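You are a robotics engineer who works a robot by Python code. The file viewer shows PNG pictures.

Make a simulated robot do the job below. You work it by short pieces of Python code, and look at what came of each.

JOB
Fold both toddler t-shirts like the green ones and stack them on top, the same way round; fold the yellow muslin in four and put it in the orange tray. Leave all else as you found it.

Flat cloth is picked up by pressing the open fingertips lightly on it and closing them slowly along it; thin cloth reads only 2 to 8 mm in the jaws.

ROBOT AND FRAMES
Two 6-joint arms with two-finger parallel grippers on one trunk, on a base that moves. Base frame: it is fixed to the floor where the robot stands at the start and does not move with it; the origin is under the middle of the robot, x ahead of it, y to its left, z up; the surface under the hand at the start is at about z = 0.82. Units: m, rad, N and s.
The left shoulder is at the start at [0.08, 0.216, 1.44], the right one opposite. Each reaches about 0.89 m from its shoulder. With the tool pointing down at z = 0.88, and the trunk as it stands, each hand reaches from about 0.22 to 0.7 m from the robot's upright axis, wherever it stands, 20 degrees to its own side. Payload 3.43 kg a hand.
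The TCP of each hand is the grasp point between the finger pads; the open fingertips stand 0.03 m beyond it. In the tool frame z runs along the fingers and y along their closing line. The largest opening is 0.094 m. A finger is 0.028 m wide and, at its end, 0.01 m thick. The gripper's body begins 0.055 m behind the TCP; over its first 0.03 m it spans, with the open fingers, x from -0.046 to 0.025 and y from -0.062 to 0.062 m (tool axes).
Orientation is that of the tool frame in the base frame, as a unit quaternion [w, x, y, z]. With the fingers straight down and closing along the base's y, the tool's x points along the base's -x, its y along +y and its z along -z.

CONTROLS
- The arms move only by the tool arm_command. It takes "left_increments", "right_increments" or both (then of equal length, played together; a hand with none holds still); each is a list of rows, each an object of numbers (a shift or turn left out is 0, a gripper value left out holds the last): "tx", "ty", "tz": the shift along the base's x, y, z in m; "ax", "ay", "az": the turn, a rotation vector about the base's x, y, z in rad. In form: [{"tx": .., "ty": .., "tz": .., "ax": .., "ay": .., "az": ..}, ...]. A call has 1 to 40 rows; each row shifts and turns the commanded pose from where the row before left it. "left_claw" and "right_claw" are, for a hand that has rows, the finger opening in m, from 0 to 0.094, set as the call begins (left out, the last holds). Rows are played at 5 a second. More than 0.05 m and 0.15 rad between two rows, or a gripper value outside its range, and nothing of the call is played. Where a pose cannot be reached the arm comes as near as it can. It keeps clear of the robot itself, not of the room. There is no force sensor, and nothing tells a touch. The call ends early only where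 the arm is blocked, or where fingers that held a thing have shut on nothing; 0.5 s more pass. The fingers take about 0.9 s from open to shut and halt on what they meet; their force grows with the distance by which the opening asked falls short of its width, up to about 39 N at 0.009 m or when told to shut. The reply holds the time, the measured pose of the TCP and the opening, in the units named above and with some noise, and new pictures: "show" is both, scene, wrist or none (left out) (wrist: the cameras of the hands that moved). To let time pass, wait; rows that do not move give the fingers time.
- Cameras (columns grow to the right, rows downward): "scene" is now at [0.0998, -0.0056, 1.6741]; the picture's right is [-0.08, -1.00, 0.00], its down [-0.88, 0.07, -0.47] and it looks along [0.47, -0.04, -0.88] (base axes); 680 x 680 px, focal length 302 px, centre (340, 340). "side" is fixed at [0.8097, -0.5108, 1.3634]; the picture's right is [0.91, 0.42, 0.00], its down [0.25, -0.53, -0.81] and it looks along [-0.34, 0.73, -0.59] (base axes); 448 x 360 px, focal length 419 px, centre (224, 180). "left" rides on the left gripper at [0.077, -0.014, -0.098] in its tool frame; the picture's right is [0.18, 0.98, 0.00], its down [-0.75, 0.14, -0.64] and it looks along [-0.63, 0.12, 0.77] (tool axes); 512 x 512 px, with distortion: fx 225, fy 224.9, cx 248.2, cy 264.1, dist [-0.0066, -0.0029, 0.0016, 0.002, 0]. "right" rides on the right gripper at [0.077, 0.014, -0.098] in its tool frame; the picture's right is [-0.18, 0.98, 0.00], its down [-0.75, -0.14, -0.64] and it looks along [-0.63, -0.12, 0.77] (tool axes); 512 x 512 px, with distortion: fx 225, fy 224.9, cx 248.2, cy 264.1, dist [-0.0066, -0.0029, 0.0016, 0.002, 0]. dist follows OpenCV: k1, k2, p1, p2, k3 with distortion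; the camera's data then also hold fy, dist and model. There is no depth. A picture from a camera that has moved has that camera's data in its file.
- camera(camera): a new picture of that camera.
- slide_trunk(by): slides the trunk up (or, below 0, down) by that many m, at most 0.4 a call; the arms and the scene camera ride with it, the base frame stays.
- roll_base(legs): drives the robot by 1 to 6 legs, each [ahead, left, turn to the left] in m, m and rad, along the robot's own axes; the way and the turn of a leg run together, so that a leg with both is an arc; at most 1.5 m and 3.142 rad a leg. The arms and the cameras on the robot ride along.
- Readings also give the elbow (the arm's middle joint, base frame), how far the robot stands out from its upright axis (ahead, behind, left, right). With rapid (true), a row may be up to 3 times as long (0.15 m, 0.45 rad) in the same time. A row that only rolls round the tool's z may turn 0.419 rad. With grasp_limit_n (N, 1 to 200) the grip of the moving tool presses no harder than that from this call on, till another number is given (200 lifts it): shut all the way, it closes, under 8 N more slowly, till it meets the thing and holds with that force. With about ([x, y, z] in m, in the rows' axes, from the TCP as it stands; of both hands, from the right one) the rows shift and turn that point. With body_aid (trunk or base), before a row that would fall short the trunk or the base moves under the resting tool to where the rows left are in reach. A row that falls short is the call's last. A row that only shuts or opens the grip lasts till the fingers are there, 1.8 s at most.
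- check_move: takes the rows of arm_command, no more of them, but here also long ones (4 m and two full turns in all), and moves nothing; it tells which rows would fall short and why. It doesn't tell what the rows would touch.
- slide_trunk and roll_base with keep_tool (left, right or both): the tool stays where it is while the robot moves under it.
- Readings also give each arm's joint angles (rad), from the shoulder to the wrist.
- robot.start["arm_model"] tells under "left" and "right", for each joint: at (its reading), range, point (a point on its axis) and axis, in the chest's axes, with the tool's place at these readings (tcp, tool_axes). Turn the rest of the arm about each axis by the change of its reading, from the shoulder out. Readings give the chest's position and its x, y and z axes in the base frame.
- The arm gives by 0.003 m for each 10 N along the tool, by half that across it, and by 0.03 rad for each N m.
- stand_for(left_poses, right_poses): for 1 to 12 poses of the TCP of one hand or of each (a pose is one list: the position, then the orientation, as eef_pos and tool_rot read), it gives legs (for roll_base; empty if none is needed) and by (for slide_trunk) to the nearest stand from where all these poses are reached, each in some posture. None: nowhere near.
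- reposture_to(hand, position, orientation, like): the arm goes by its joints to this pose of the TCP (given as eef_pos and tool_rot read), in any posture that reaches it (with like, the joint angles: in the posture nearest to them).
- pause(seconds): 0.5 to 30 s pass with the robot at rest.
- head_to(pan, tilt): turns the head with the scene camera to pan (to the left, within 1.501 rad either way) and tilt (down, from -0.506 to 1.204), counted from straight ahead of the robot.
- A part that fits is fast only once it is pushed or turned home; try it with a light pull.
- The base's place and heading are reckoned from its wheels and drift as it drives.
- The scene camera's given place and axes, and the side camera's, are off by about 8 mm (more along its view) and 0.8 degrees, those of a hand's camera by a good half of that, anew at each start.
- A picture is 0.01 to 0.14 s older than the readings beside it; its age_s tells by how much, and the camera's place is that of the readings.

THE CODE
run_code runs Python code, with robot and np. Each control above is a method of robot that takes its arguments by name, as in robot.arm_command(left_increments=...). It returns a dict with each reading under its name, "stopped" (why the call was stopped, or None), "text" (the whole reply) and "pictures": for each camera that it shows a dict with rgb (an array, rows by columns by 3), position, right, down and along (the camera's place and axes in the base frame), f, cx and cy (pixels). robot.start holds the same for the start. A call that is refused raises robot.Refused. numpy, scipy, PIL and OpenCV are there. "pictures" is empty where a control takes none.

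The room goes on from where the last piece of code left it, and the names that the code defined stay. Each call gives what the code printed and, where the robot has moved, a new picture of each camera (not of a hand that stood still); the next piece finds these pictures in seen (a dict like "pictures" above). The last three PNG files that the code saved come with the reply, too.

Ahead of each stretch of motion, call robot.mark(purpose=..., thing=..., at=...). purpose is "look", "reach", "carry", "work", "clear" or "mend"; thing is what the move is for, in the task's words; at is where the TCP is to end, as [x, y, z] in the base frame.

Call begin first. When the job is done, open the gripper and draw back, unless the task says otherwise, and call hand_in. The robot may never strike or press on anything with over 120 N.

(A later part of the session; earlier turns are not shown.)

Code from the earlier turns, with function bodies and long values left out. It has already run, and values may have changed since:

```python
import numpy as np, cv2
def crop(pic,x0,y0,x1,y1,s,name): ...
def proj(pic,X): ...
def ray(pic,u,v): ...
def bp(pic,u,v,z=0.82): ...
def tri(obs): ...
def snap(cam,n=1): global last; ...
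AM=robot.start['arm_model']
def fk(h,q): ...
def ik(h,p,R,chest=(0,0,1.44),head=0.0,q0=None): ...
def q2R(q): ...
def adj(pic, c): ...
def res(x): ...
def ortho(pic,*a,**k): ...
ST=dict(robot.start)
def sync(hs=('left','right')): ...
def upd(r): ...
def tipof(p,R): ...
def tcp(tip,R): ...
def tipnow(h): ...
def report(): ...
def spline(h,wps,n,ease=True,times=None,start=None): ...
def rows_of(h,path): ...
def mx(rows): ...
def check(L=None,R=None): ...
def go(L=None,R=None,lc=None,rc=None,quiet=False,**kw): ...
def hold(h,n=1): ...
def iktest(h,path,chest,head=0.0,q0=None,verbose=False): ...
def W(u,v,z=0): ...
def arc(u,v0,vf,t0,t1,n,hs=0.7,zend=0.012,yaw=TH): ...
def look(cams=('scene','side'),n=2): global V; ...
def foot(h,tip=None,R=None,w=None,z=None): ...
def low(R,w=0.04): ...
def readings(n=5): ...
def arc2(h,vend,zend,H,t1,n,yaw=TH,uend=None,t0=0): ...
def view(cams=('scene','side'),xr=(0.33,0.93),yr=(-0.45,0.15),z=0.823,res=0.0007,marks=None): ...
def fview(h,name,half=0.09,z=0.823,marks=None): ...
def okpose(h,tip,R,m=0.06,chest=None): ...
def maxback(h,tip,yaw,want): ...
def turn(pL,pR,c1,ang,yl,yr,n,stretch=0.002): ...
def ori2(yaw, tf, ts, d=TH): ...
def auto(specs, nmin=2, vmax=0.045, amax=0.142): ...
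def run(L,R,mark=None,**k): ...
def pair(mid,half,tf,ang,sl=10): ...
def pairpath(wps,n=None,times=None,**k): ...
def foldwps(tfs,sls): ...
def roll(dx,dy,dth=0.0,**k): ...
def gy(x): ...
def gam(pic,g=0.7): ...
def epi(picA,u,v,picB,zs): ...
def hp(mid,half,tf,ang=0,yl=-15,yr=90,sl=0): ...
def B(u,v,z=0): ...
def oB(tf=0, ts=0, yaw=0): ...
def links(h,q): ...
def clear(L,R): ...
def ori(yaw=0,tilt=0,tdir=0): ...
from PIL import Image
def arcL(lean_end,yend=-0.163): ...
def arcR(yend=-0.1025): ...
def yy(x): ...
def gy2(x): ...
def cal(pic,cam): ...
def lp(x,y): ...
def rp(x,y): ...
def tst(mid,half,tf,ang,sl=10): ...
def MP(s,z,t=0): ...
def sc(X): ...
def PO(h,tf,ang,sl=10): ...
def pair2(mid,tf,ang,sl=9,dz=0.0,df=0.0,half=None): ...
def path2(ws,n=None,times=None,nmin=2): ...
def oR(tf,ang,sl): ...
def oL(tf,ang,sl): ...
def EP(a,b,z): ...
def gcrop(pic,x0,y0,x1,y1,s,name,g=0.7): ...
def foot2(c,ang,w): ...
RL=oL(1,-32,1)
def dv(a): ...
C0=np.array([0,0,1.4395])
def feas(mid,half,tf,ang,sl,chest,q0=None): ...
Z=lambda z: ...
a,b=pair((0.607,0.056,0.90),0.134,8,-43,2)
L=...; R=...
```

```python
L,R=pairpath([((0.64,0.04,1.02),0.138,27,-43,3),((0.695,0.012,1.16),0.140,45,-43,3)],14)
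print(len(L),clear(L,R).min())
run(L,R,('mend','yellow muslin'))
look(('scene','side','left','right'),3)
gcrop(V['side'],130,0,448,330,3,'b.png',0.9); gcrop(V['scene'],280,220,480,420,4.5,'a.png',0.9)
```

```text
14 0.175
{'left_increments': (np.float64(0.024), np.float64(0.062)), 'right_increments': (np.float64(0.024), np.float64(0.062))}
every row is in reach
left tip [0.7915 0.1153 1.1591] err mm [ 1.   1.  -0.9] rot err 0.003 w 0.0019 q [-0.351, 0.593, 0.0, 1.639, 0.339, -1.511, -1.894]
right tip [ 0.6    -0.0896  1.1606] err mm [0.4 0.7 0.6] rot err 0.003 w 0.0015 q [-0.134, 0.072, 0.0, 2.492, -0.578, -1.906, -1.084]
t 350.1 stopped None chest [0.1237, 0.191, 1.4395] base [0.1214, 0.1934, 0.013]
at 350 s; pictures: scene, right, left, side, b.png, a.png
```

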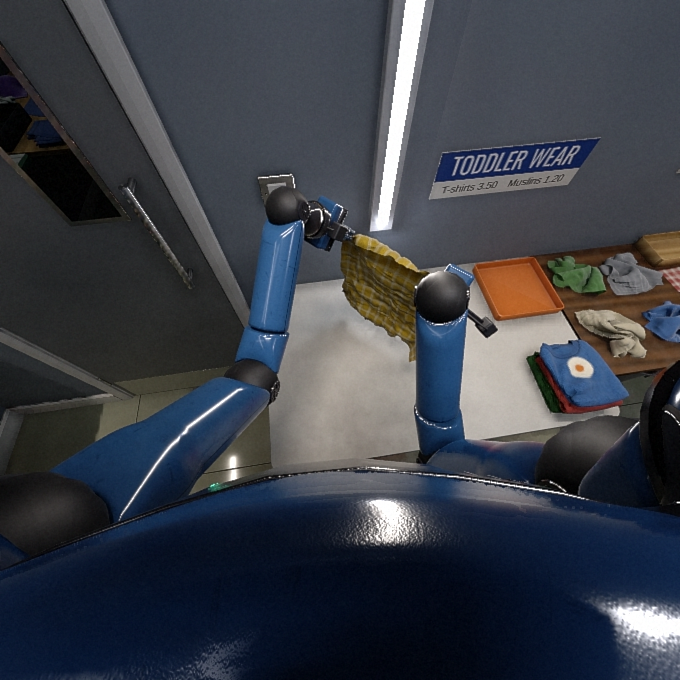

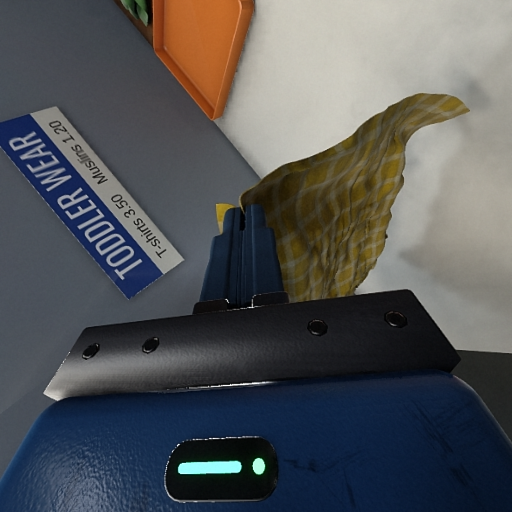

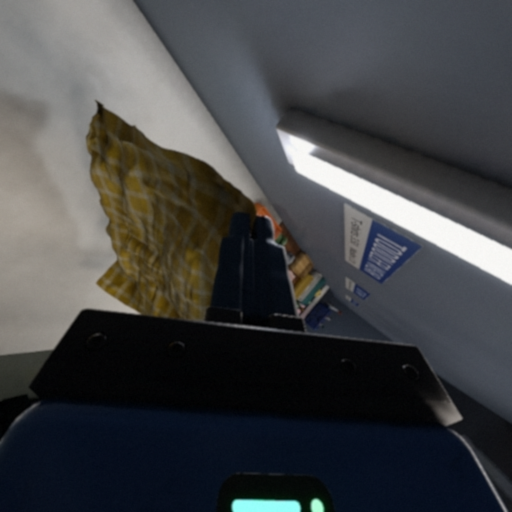

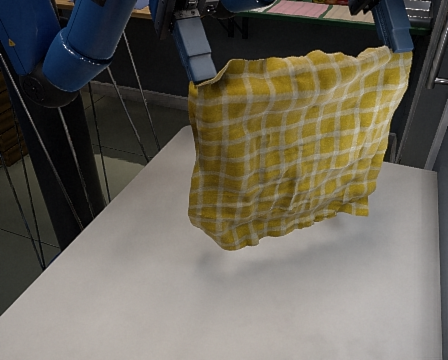

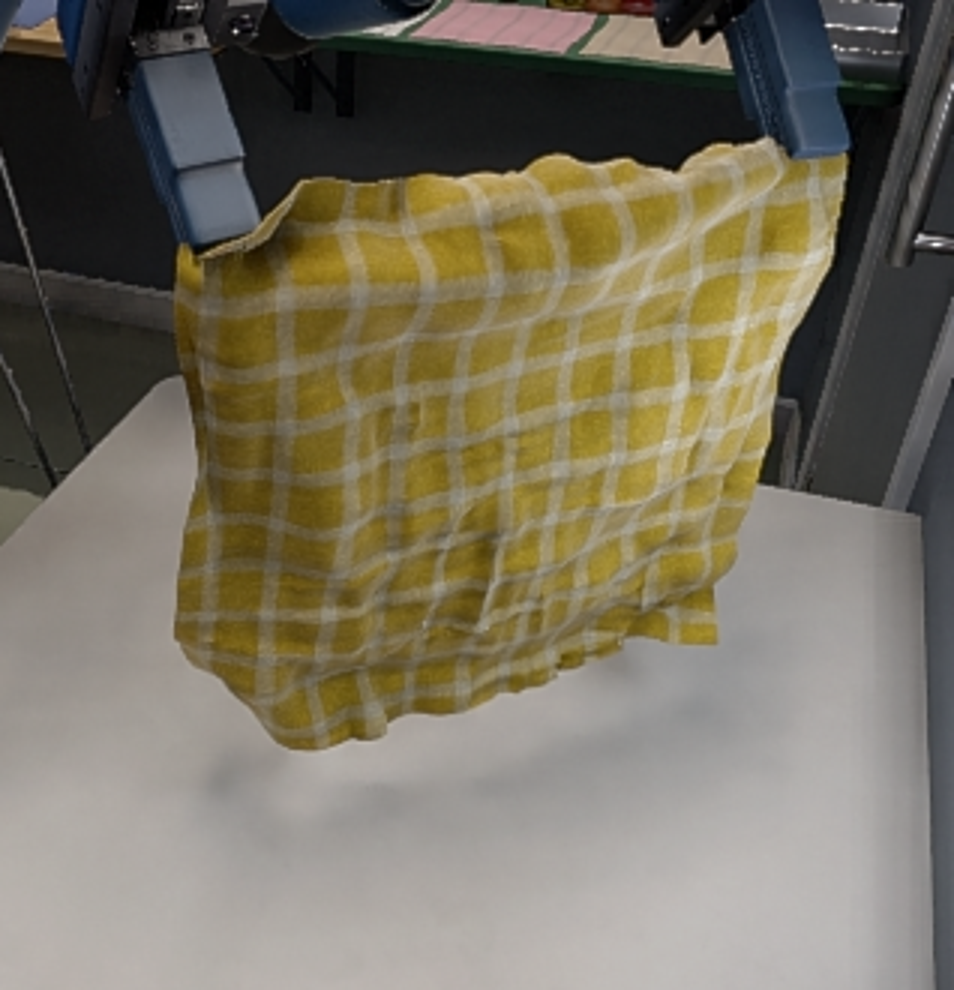

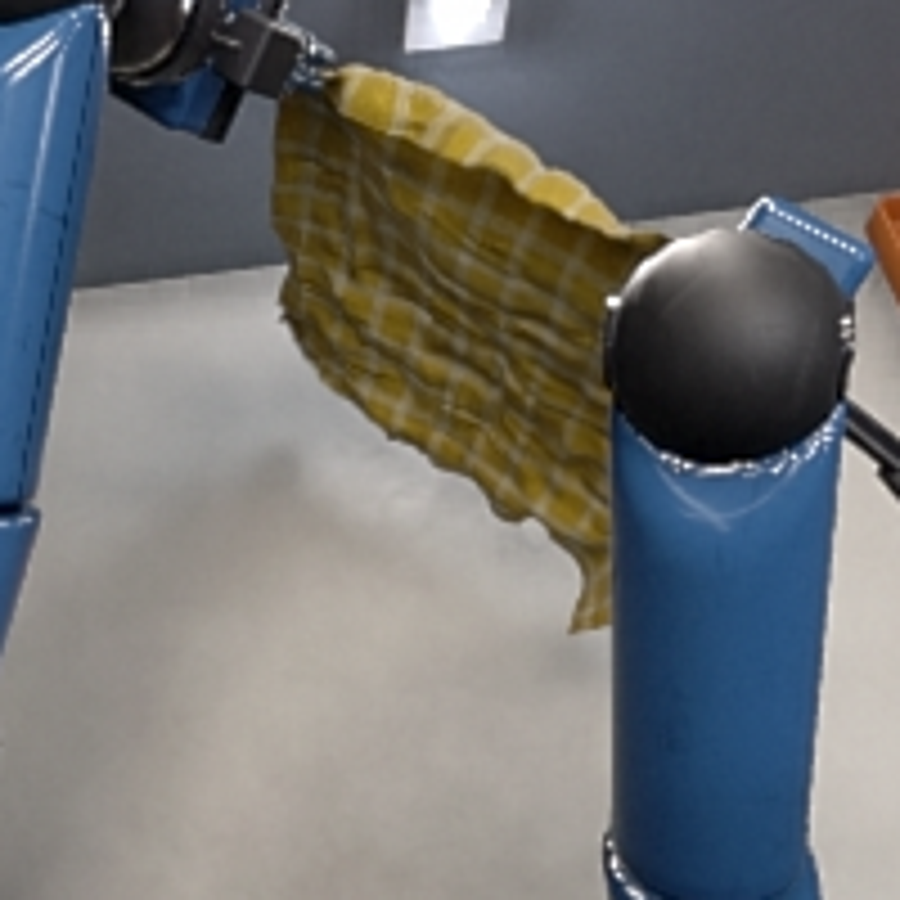

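```python
print('near corner',tri([(V['right'],469,110),(V['scene'],406.7,360.4),(V['left'],97,283)]))
print('far corner',tri([(V['left'],97,101),(V['side'],369,214.7)]))
gcrop(V['right'],220,70,490,320,3.6,'a.png',0.7); gcrop(V['left'],70,80,290,330,3.8,'c.png',0.6)
m=np.array([0.695,0.012,0]); f1=dv(-43); b1=dv(47)
for p in [tri([(V['right'],469,110),(V['scene'],406.7,360.4),(V['left'],97,283)])[0],tri([(V['left'],97,101),(V['side'],369,214.7)])[0]]: print((p-m)@f1,(p-m)@b1,p[2])
```

```text
near corner (array([ 0.56549995, -0.0451513 ,  0.87850527]), [0.003360660501866849, 0.004324360101393864, 0.0014704054450449158])
far corner (array([0.81039091, 0.11477403, 0.87394833]), [0.0008070855609844966, 0.000807085560984596])
-0.055733249066366855 -0.13011663385566816 0.8785052693375283
0.014299846598733292 0.15386057862832128 0.8739483303821489
at 350 s; pictures: a.png, c.png
```

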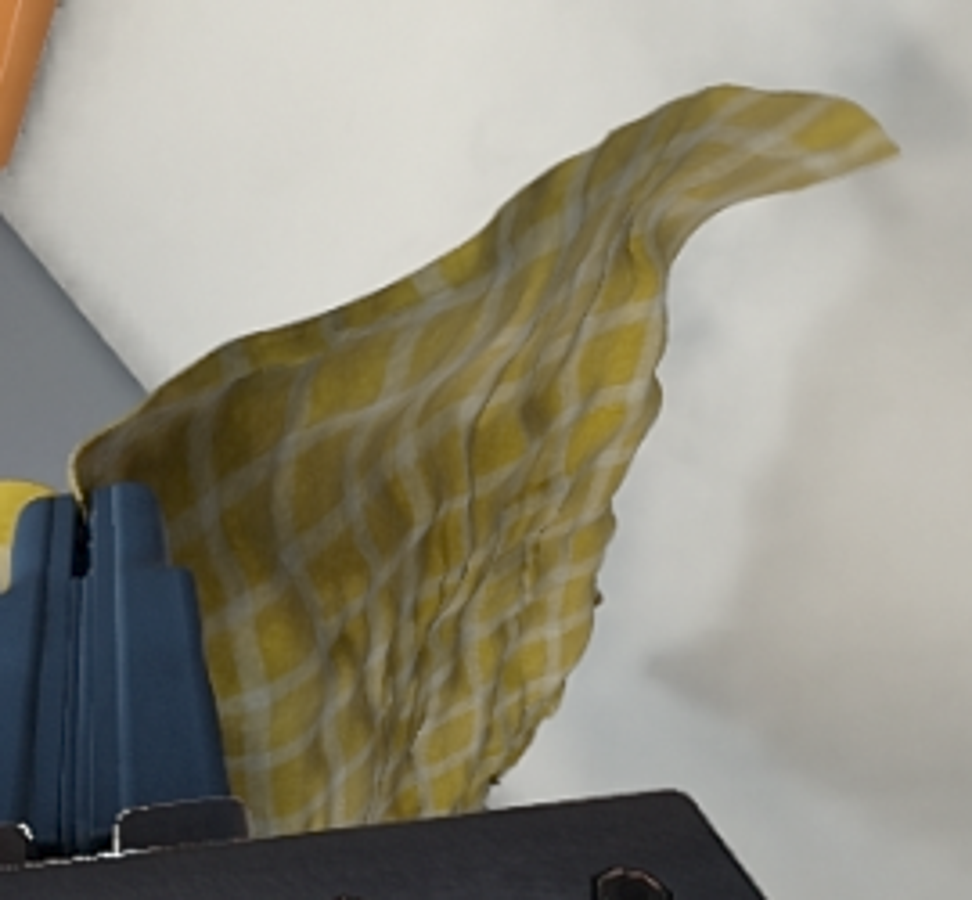

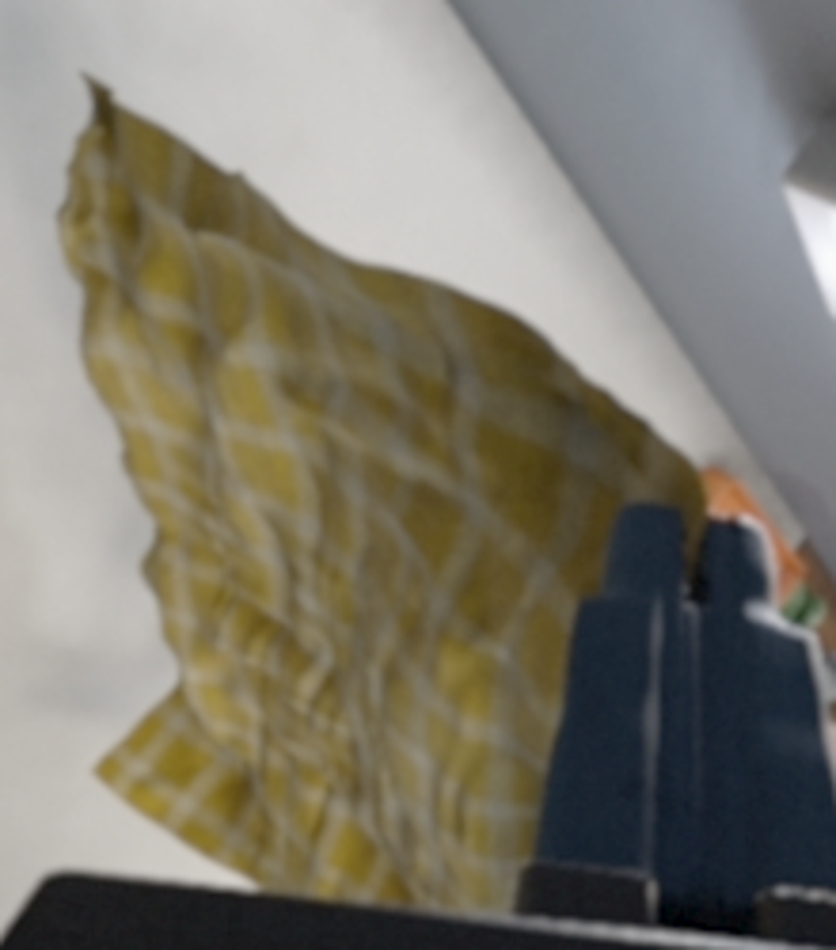

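```python
def fb(p): return np.round([(p-m)@f1,(p-m)@b1,p[2]],3)
print(fb(tri([(V['right'],469,110),(V['side'],130+175/3,640/3)])[0]),tri([(V['right'],469,110),(V['side'],130+175/3,640/3)])[1])
r=tri([(V['right'],411.7,134.4),(V['side'],228.3,249.3)]); print('hinge',fb(r[0]),r[1])
# bottom edge from side picture on z=0.872
for u,v in [(175,640),(215,675),(275,742),(320,750),(380,735),(460,710),(550,682),(620,650),(717,644)]:
    print((u,v),fb(bp(V['side'],130+u/3,v/3,0.873)))
for u,v in [(900,152),(810,190),(720,210),(670,260),(660,400),(612,520),(590,650),(500,780)]:
    print('r',(u,v),fb(bp(V['right'],220+u/3.6,70+v/3.6,0.873)))
ortho(V['right'],'a.png',xr=(0.48,0.88),yr=(-0.2,0.2),z=0.874,res=0.0005,grid=0.05)
ortho(V['scene'],'b.png',xr=(0.48,0.88),yr=(-0.2,0.2),z=0.874,res=0.0005,grid=0.05)
```

```text
[-0.06  -0.148  0.918] [0.0048804893296395205, 0.0048804893296395405]
hinge [-0.006 -0.105  0.869] [0.00047084964537437847, 0.00047084964537438606]
(175, 640) [-0.109 -0.139  0.873]
(215, 675) [-0.072 -0.127  0.873]
(275, 742) [-0.01  -0.115  0.873]
(320, 750) [ 0.004 -0.095  0.873]
(380, 735) [ 0.006 -0.061  0.873]
(460, 710) [ 0.005 -0.012  0.873]
(550, 682) [0.004 0.046 0.873]
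(620, 650) [-0.004  0.098  0.873]
(717, 644) [0.013 0.154 0.873]
r (900, 152) [-0.056 -0.13   0.873]
r (810, 190) [-0.037 -0.12   0.873]
r (720, 210) [-0.014 -0.113  0.873]
r (670, 260) [-0.002 -0.096  0.873]
r (660, 400) [-0.012 -0.044  0.873]
r (612, 520) [-0.006  0.013  0.873]
r (590, 650) [-0.013  0.089  0.873]
r (500, 780) [0.016 0.211 0.873]
at 350 s; pictures: a.png, b.png
```

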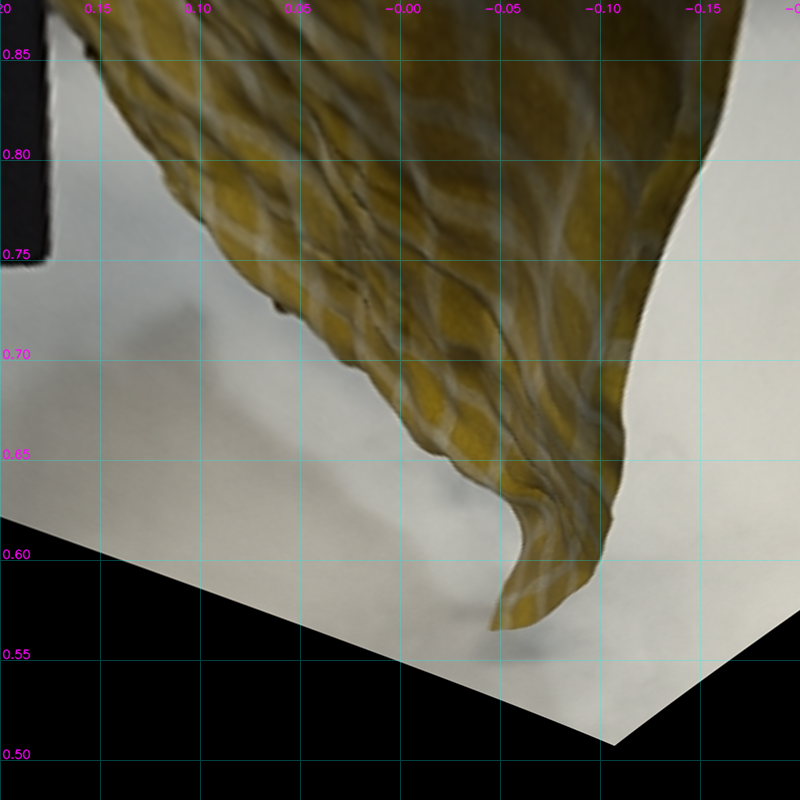

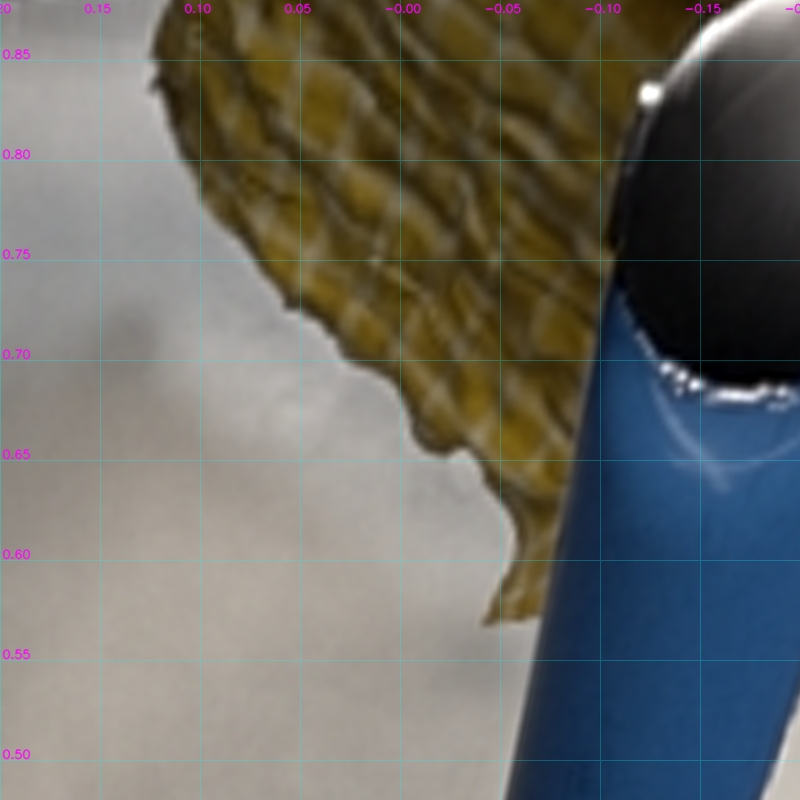

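```python
def M(f,b,z): return m+f*f1+b*b1+Z(z)
ws=[(M(0.015,-0.05,1.118),0.140,41,-43,3),(M(-0.012,-0.022,1.09),0.140,37,-43,3),(M(-0.06,0.008,1.055),0.140,31,-43,3)]
for w in ws: print(feas(*w,ST['chest position'])[:2])
L,R=pairpath(ws,13)
print(len(L),clear(L,R).min())
run(L,R,('mend','yellow muslin'))
look(('scene','side','left','right'),3)
gcrop(V['side'],130,60,448,330,3,'b.png',0.9); gcrop(V['scene'],280,250,460,430,5,'a.png',0.9); gcrop(V['right'],180,50,490,320,3.2,'c.png',0.7)
```

```text
([0.55, 0.07], 0.198)
([0.5, 0.12], 0.194)
([0.41, 0.13], 0.186)
13 0.186
{'left_increments': (np.float64(0.02), np.float64(0.025)), 'right_increments': (np.float64(0.02), np.float64(0.025))}
every row is in reach
left tip [0.7532 0.1621 1.0544] err mm [ 1.3  1.1 -0.6] rot err 0.006 w 0.0019 q [-0.323, 0.482, 0.0, 1.592, 0.272, -1.597, -1.946]
right tip [ 0.5615 -0.0432  1.0557] err mm [0.4 0.4 0.6] rot err 0.003 w 0.0015 q [-0.199, -0.098, 0.0, 2.388, -0.426, -1.883, -0.845]
t 354.9 stopped None chest [0.1235, 0.1913, 1.4395] base [0.1214, 0.1934, 0.013]
at 355 s; pictures: scene, right, left, side, b.png, a.png, c.png
```

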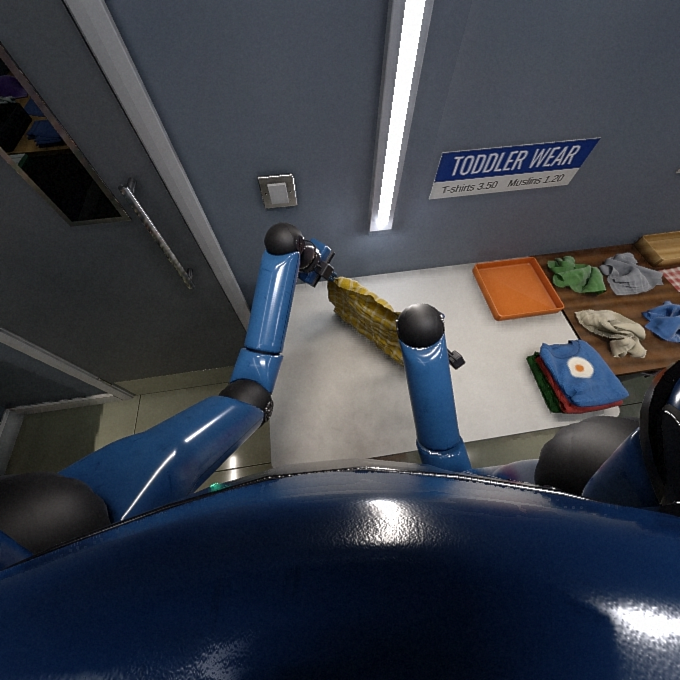

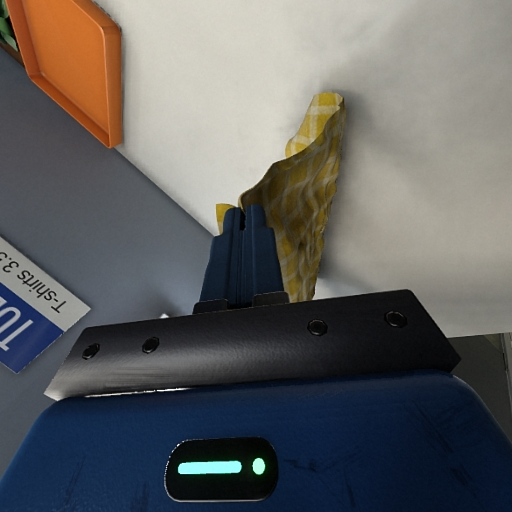

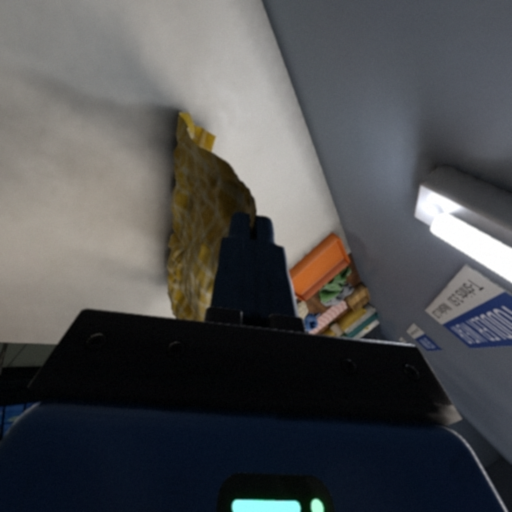

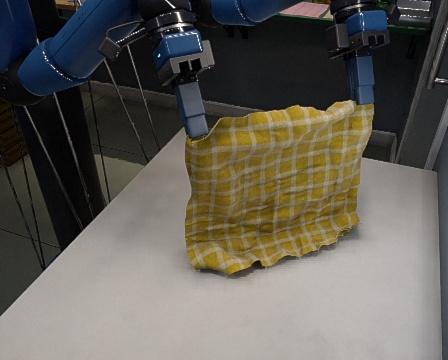

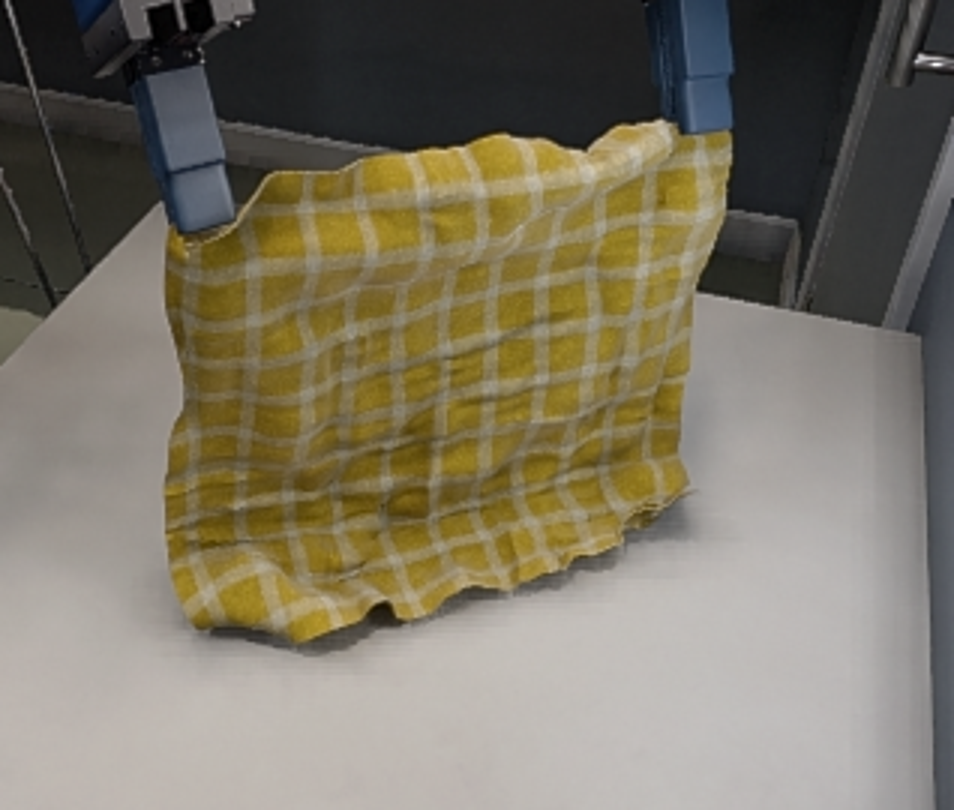

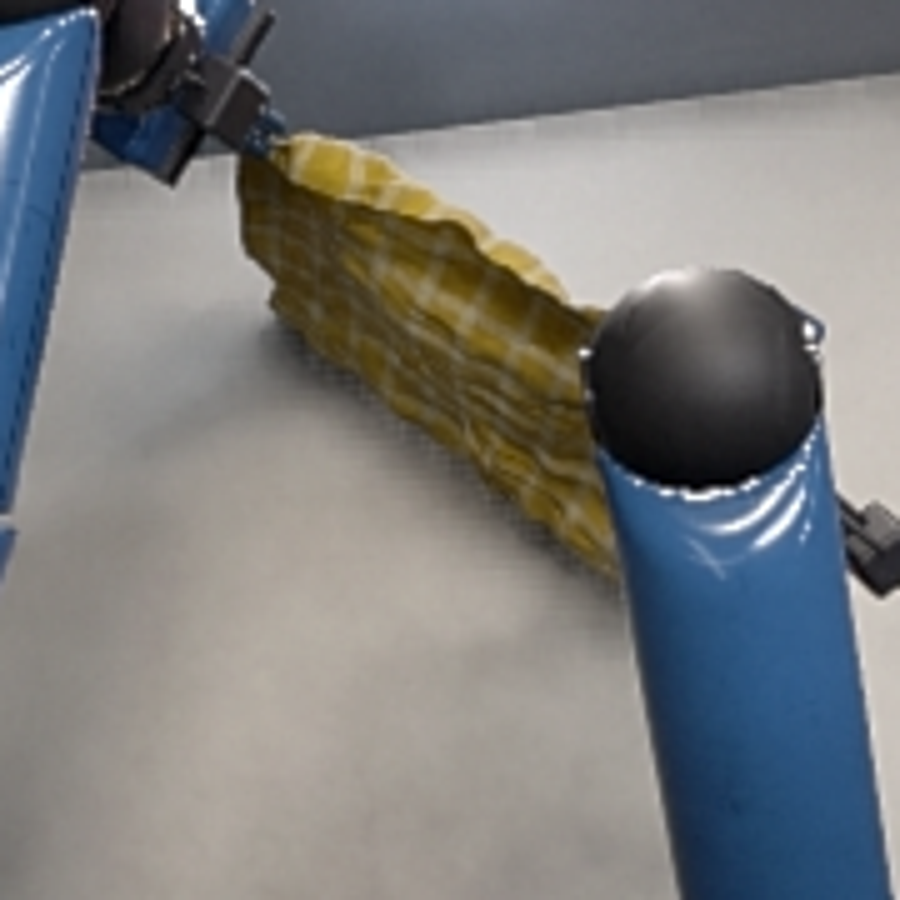

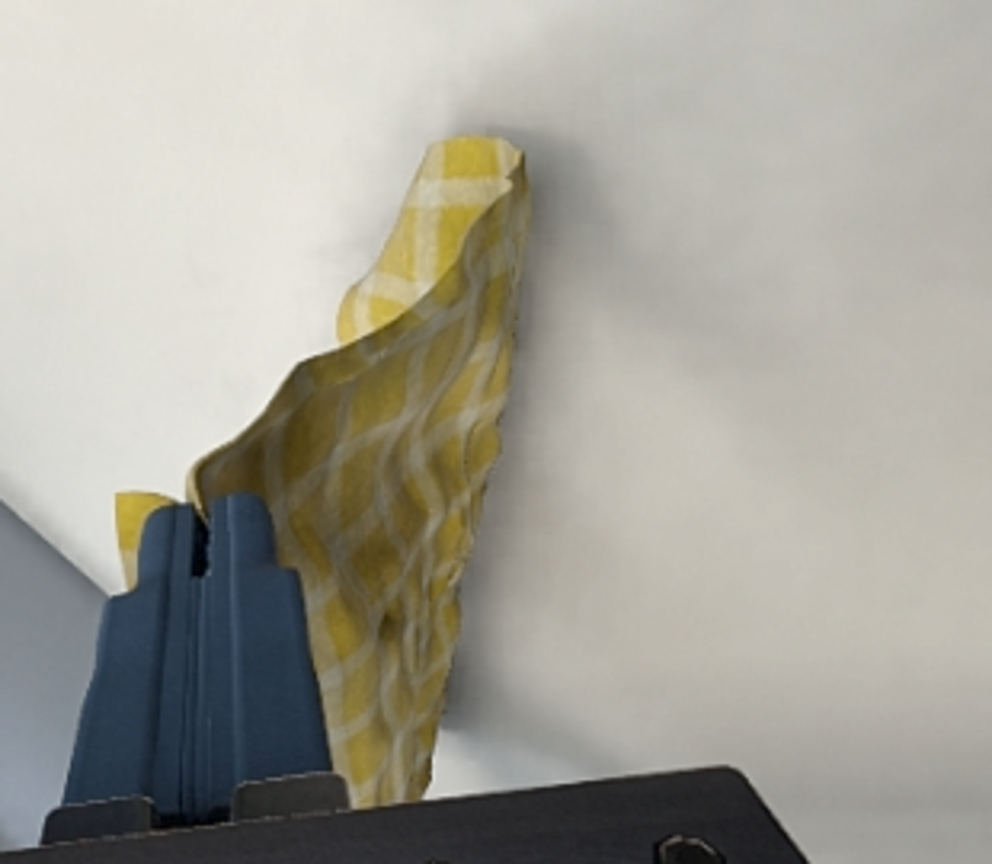

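```python
ws=[(M(-0.17,0.004,0.995),0.140,22,-43,3),(M(-0.275,0.0,0.95),0.140,15,-43,3)]
for w in ws: print(feas(*w,ST['chest position'])[:2])
L,R=pairpath(ws,12)
print(len(L),clear(L,R).min())
run(L,R,('work','yellow muslin'))
look(('scene','side','left','right'),3)
gcrop(V['side'],100,80,380,300,3.4,'b.png',0.9)
ortho(V['side'],'a.png',xr=(0.38,0.82),yr=(-0.10,0.34),z=0.824,res=0.0005,grid=0.05)
ortho(V['scene'],'c.png',xr=(0.38,0.82),yr=(-0.10,0.34),z=0.824,res=0.0005,grid=0.05)
```

```text
([0.28, 0.11], 0.179)
([0.2, 0.11], 0.16)
12 0.159
{'left_increments': (np.float64(0.024), np.float64(0.031)), 'right_increments': (np.float64(0.024), np.float64(0.031))}
every row is in reach
left tip [0.5897 0.3026 0.9498] err mm [ 0.5  0.7 -0.2] rot err 0.007 w 0.0019 q [-0.161, 0.045, 0.0, 1.951, 0.199, -1.808, -2.114]
right tip [0.398  0.098  0.9507] err mm [-0.5  0.9  0.7] rot err 0.003 w 0.0015 q [-0.826, -0.379, 0.0, 2.346, -0.279, -1.901, -0.093]
t 358.1 stopped None chest [0.1233, 0.1913, 1.4395] base [0.1214, 0.1935, 0.013]
at 358 s; pictures: scene, right, left, side, b.png, a.png, c.png
```

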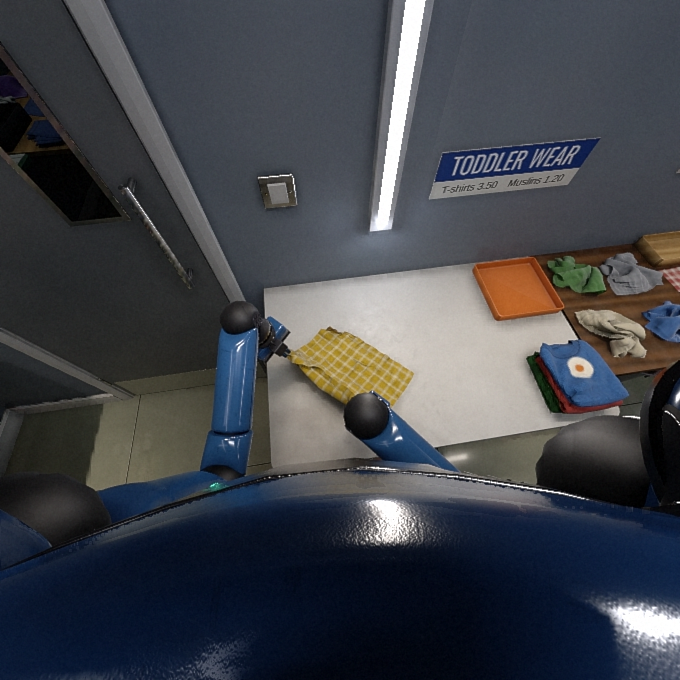

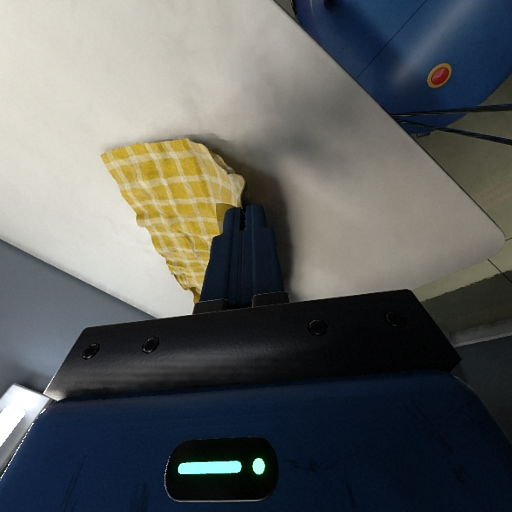

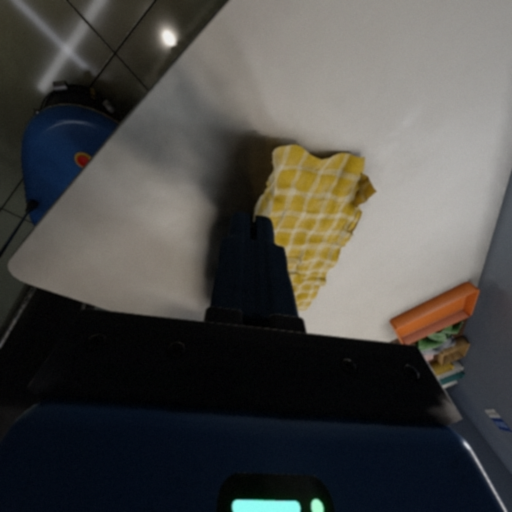

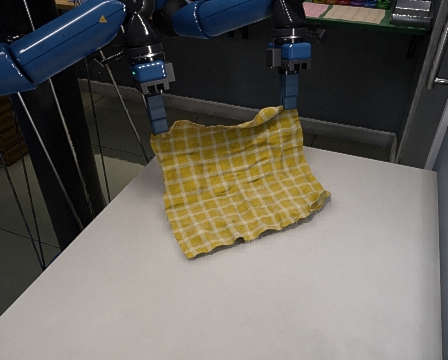

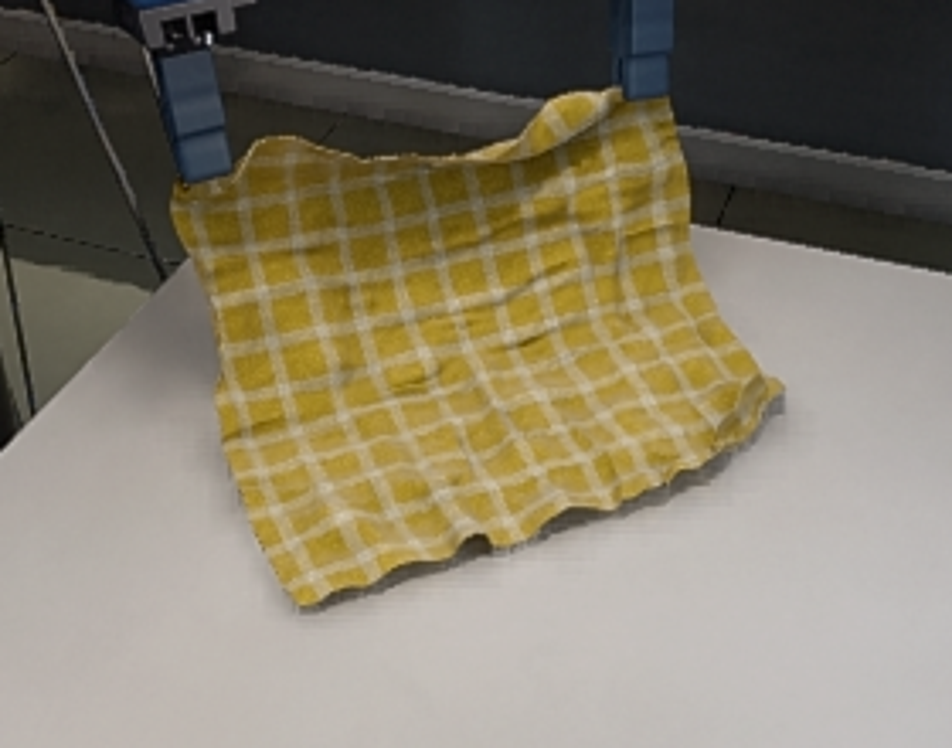

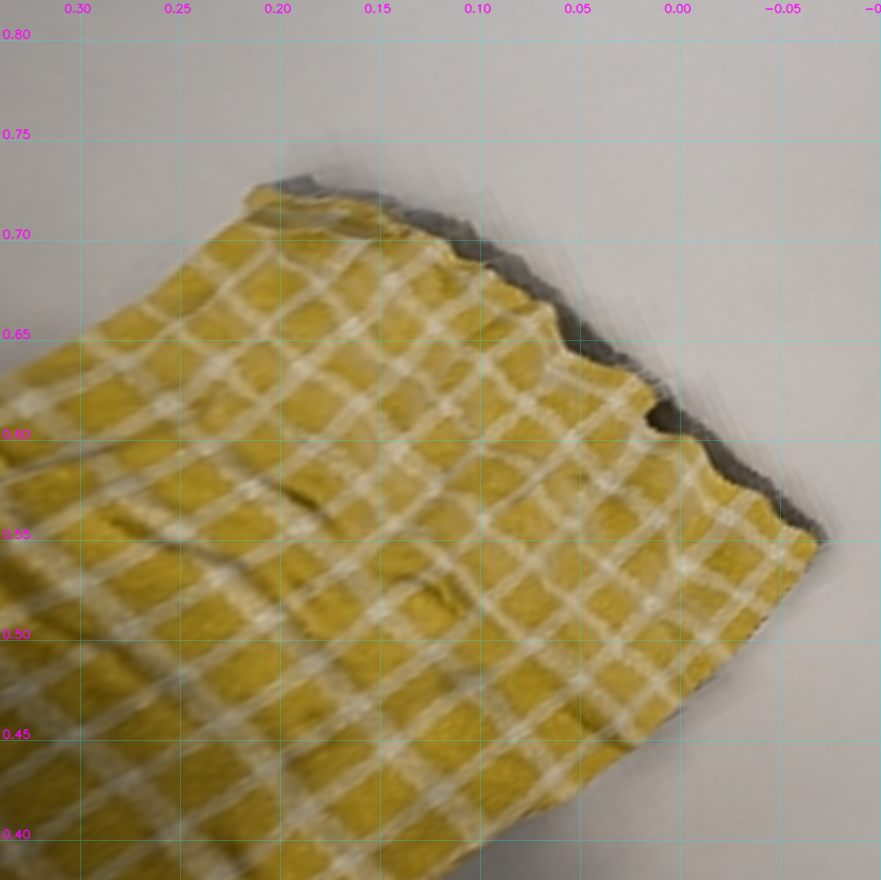

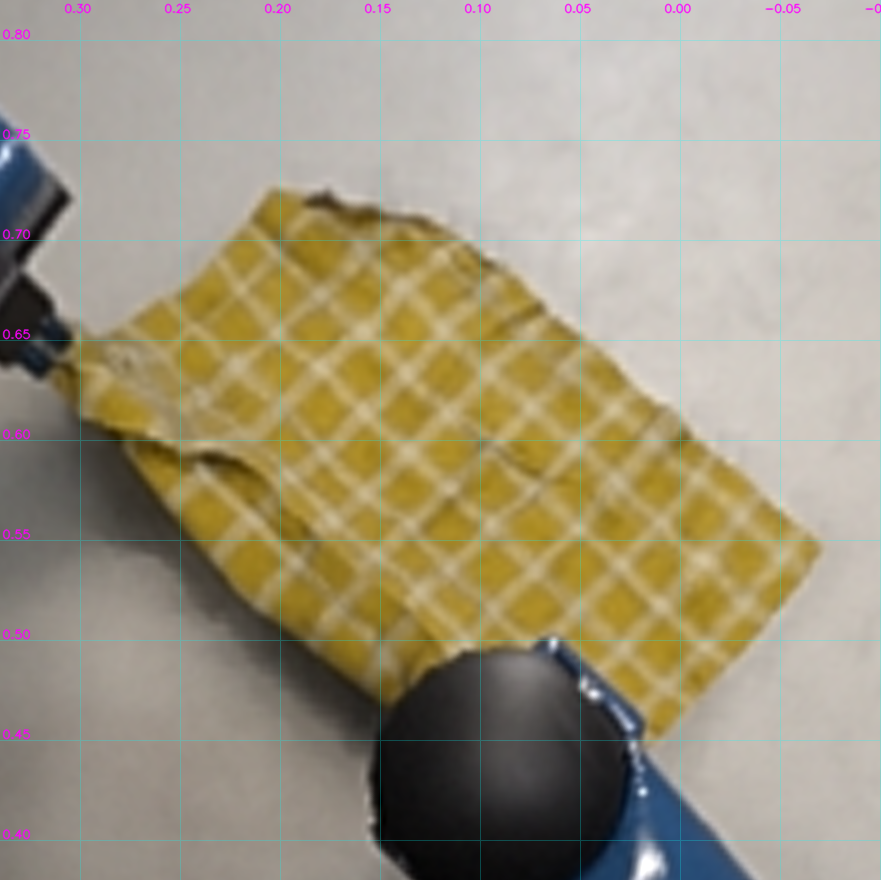

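```python
look(('scene','side','left','right'),4)
gcrop(V['left'],290,130,400,260,8,'a.png',0.8); gcrop(V['side'],275,170,345,235,13,'b.png',0.9)
ortho(V['left'],'c.png',xr=(0.56,0.80),yr=(0.06,0.30),z=0.825,res=0.0003,grid=0.02)
```

```text
at 358 s; pictures: a.png, b.png, c.png
```

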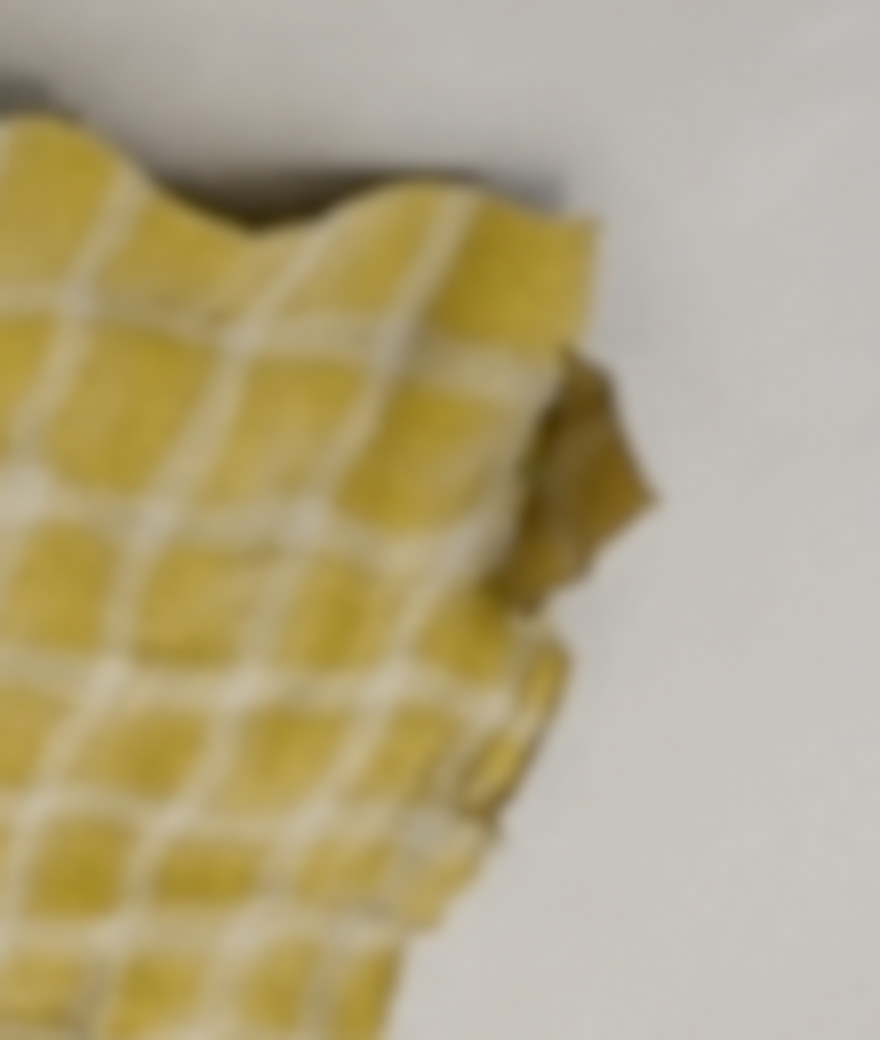

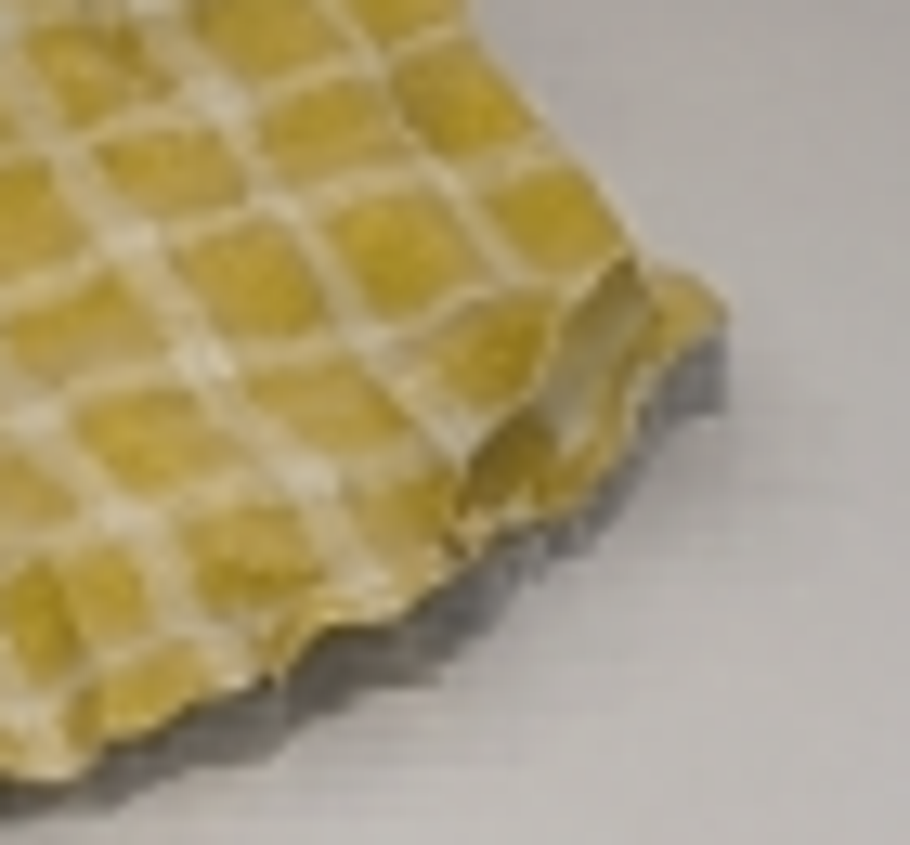

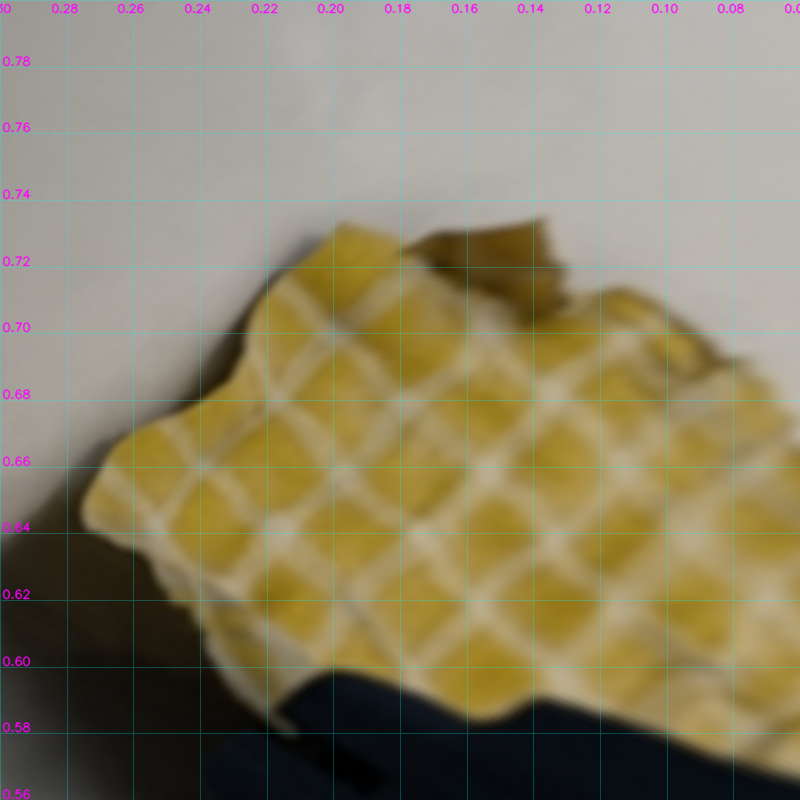

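```python
def MP(fl,fr,z,tl,tr,half=0.142,b=0.0,sl=3):
    return (M(fl,b+half,z),oL(tl,-43,sl)),(M(fr,b-half,z),oR(tr,-43,sl))
ws=[MP(-0.238,-0.24,0.958,14,12,0.141),MP(-0.195,-0.20,0.957,12,7),MP(-0.148,-0.155,0.944,10,0),MP(-0.108,-0.115,0.914,9,-8),MP(-0.084,-0.091,0.872,9,-15)]
L=spline('left',[w[0] for w in ws],12); R=spline('right',[w[1] for w in ws],12)
print(len(L),clear(L,R).min())
run(L,R,('work','yellow muslin'))
look(('scene','side','left','right'),3)
gcrop(V['side'],130,120,380,300,3.8,'b.png',0.9)
ortho(V['scene'],'c.png',xr=(0.38,0.82),yr=(-0.10,0.34),z=0.826,res=0.0005,grid=0.05)
Image.fromarray(np.hstack([V['left']['rgb'][80:340,60:400],V['right']['rgb'][80:340,120:460]])).resize((1700,650),Image.BICUBIC).save('a.png')
```

```text
12 0.164
{'left_increments': (np.float64(0.024), np.float64(0.017)), 'right_increments': (np.float64(0.024), np.float64(0.06))}
every row is in reach
left tip [0.7314 0.1728 0.8712] err mm [ 0.9 -0.3 -0.8] rot err 0.004 w 0.0019 q [-0.382, 0.595, 0.0, 0.915, 0.112, -1.379, -1.965]
right tip [ 0.5322 -0.0295  0.8723] err mm [0.6 0.2 0.3] rot err 0.007 w 0.0015 q [0.164, 0.03, 0.0, 1.721, 0.206, -1.934, -0.92]
t 361.3 stopped None chest [0.124, 0.1908, 1.4395] base [0.1215, 0.1934, 0.013]
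at 361 s; pictures: scene, right, left, side, b.png, c.png, a.png
```

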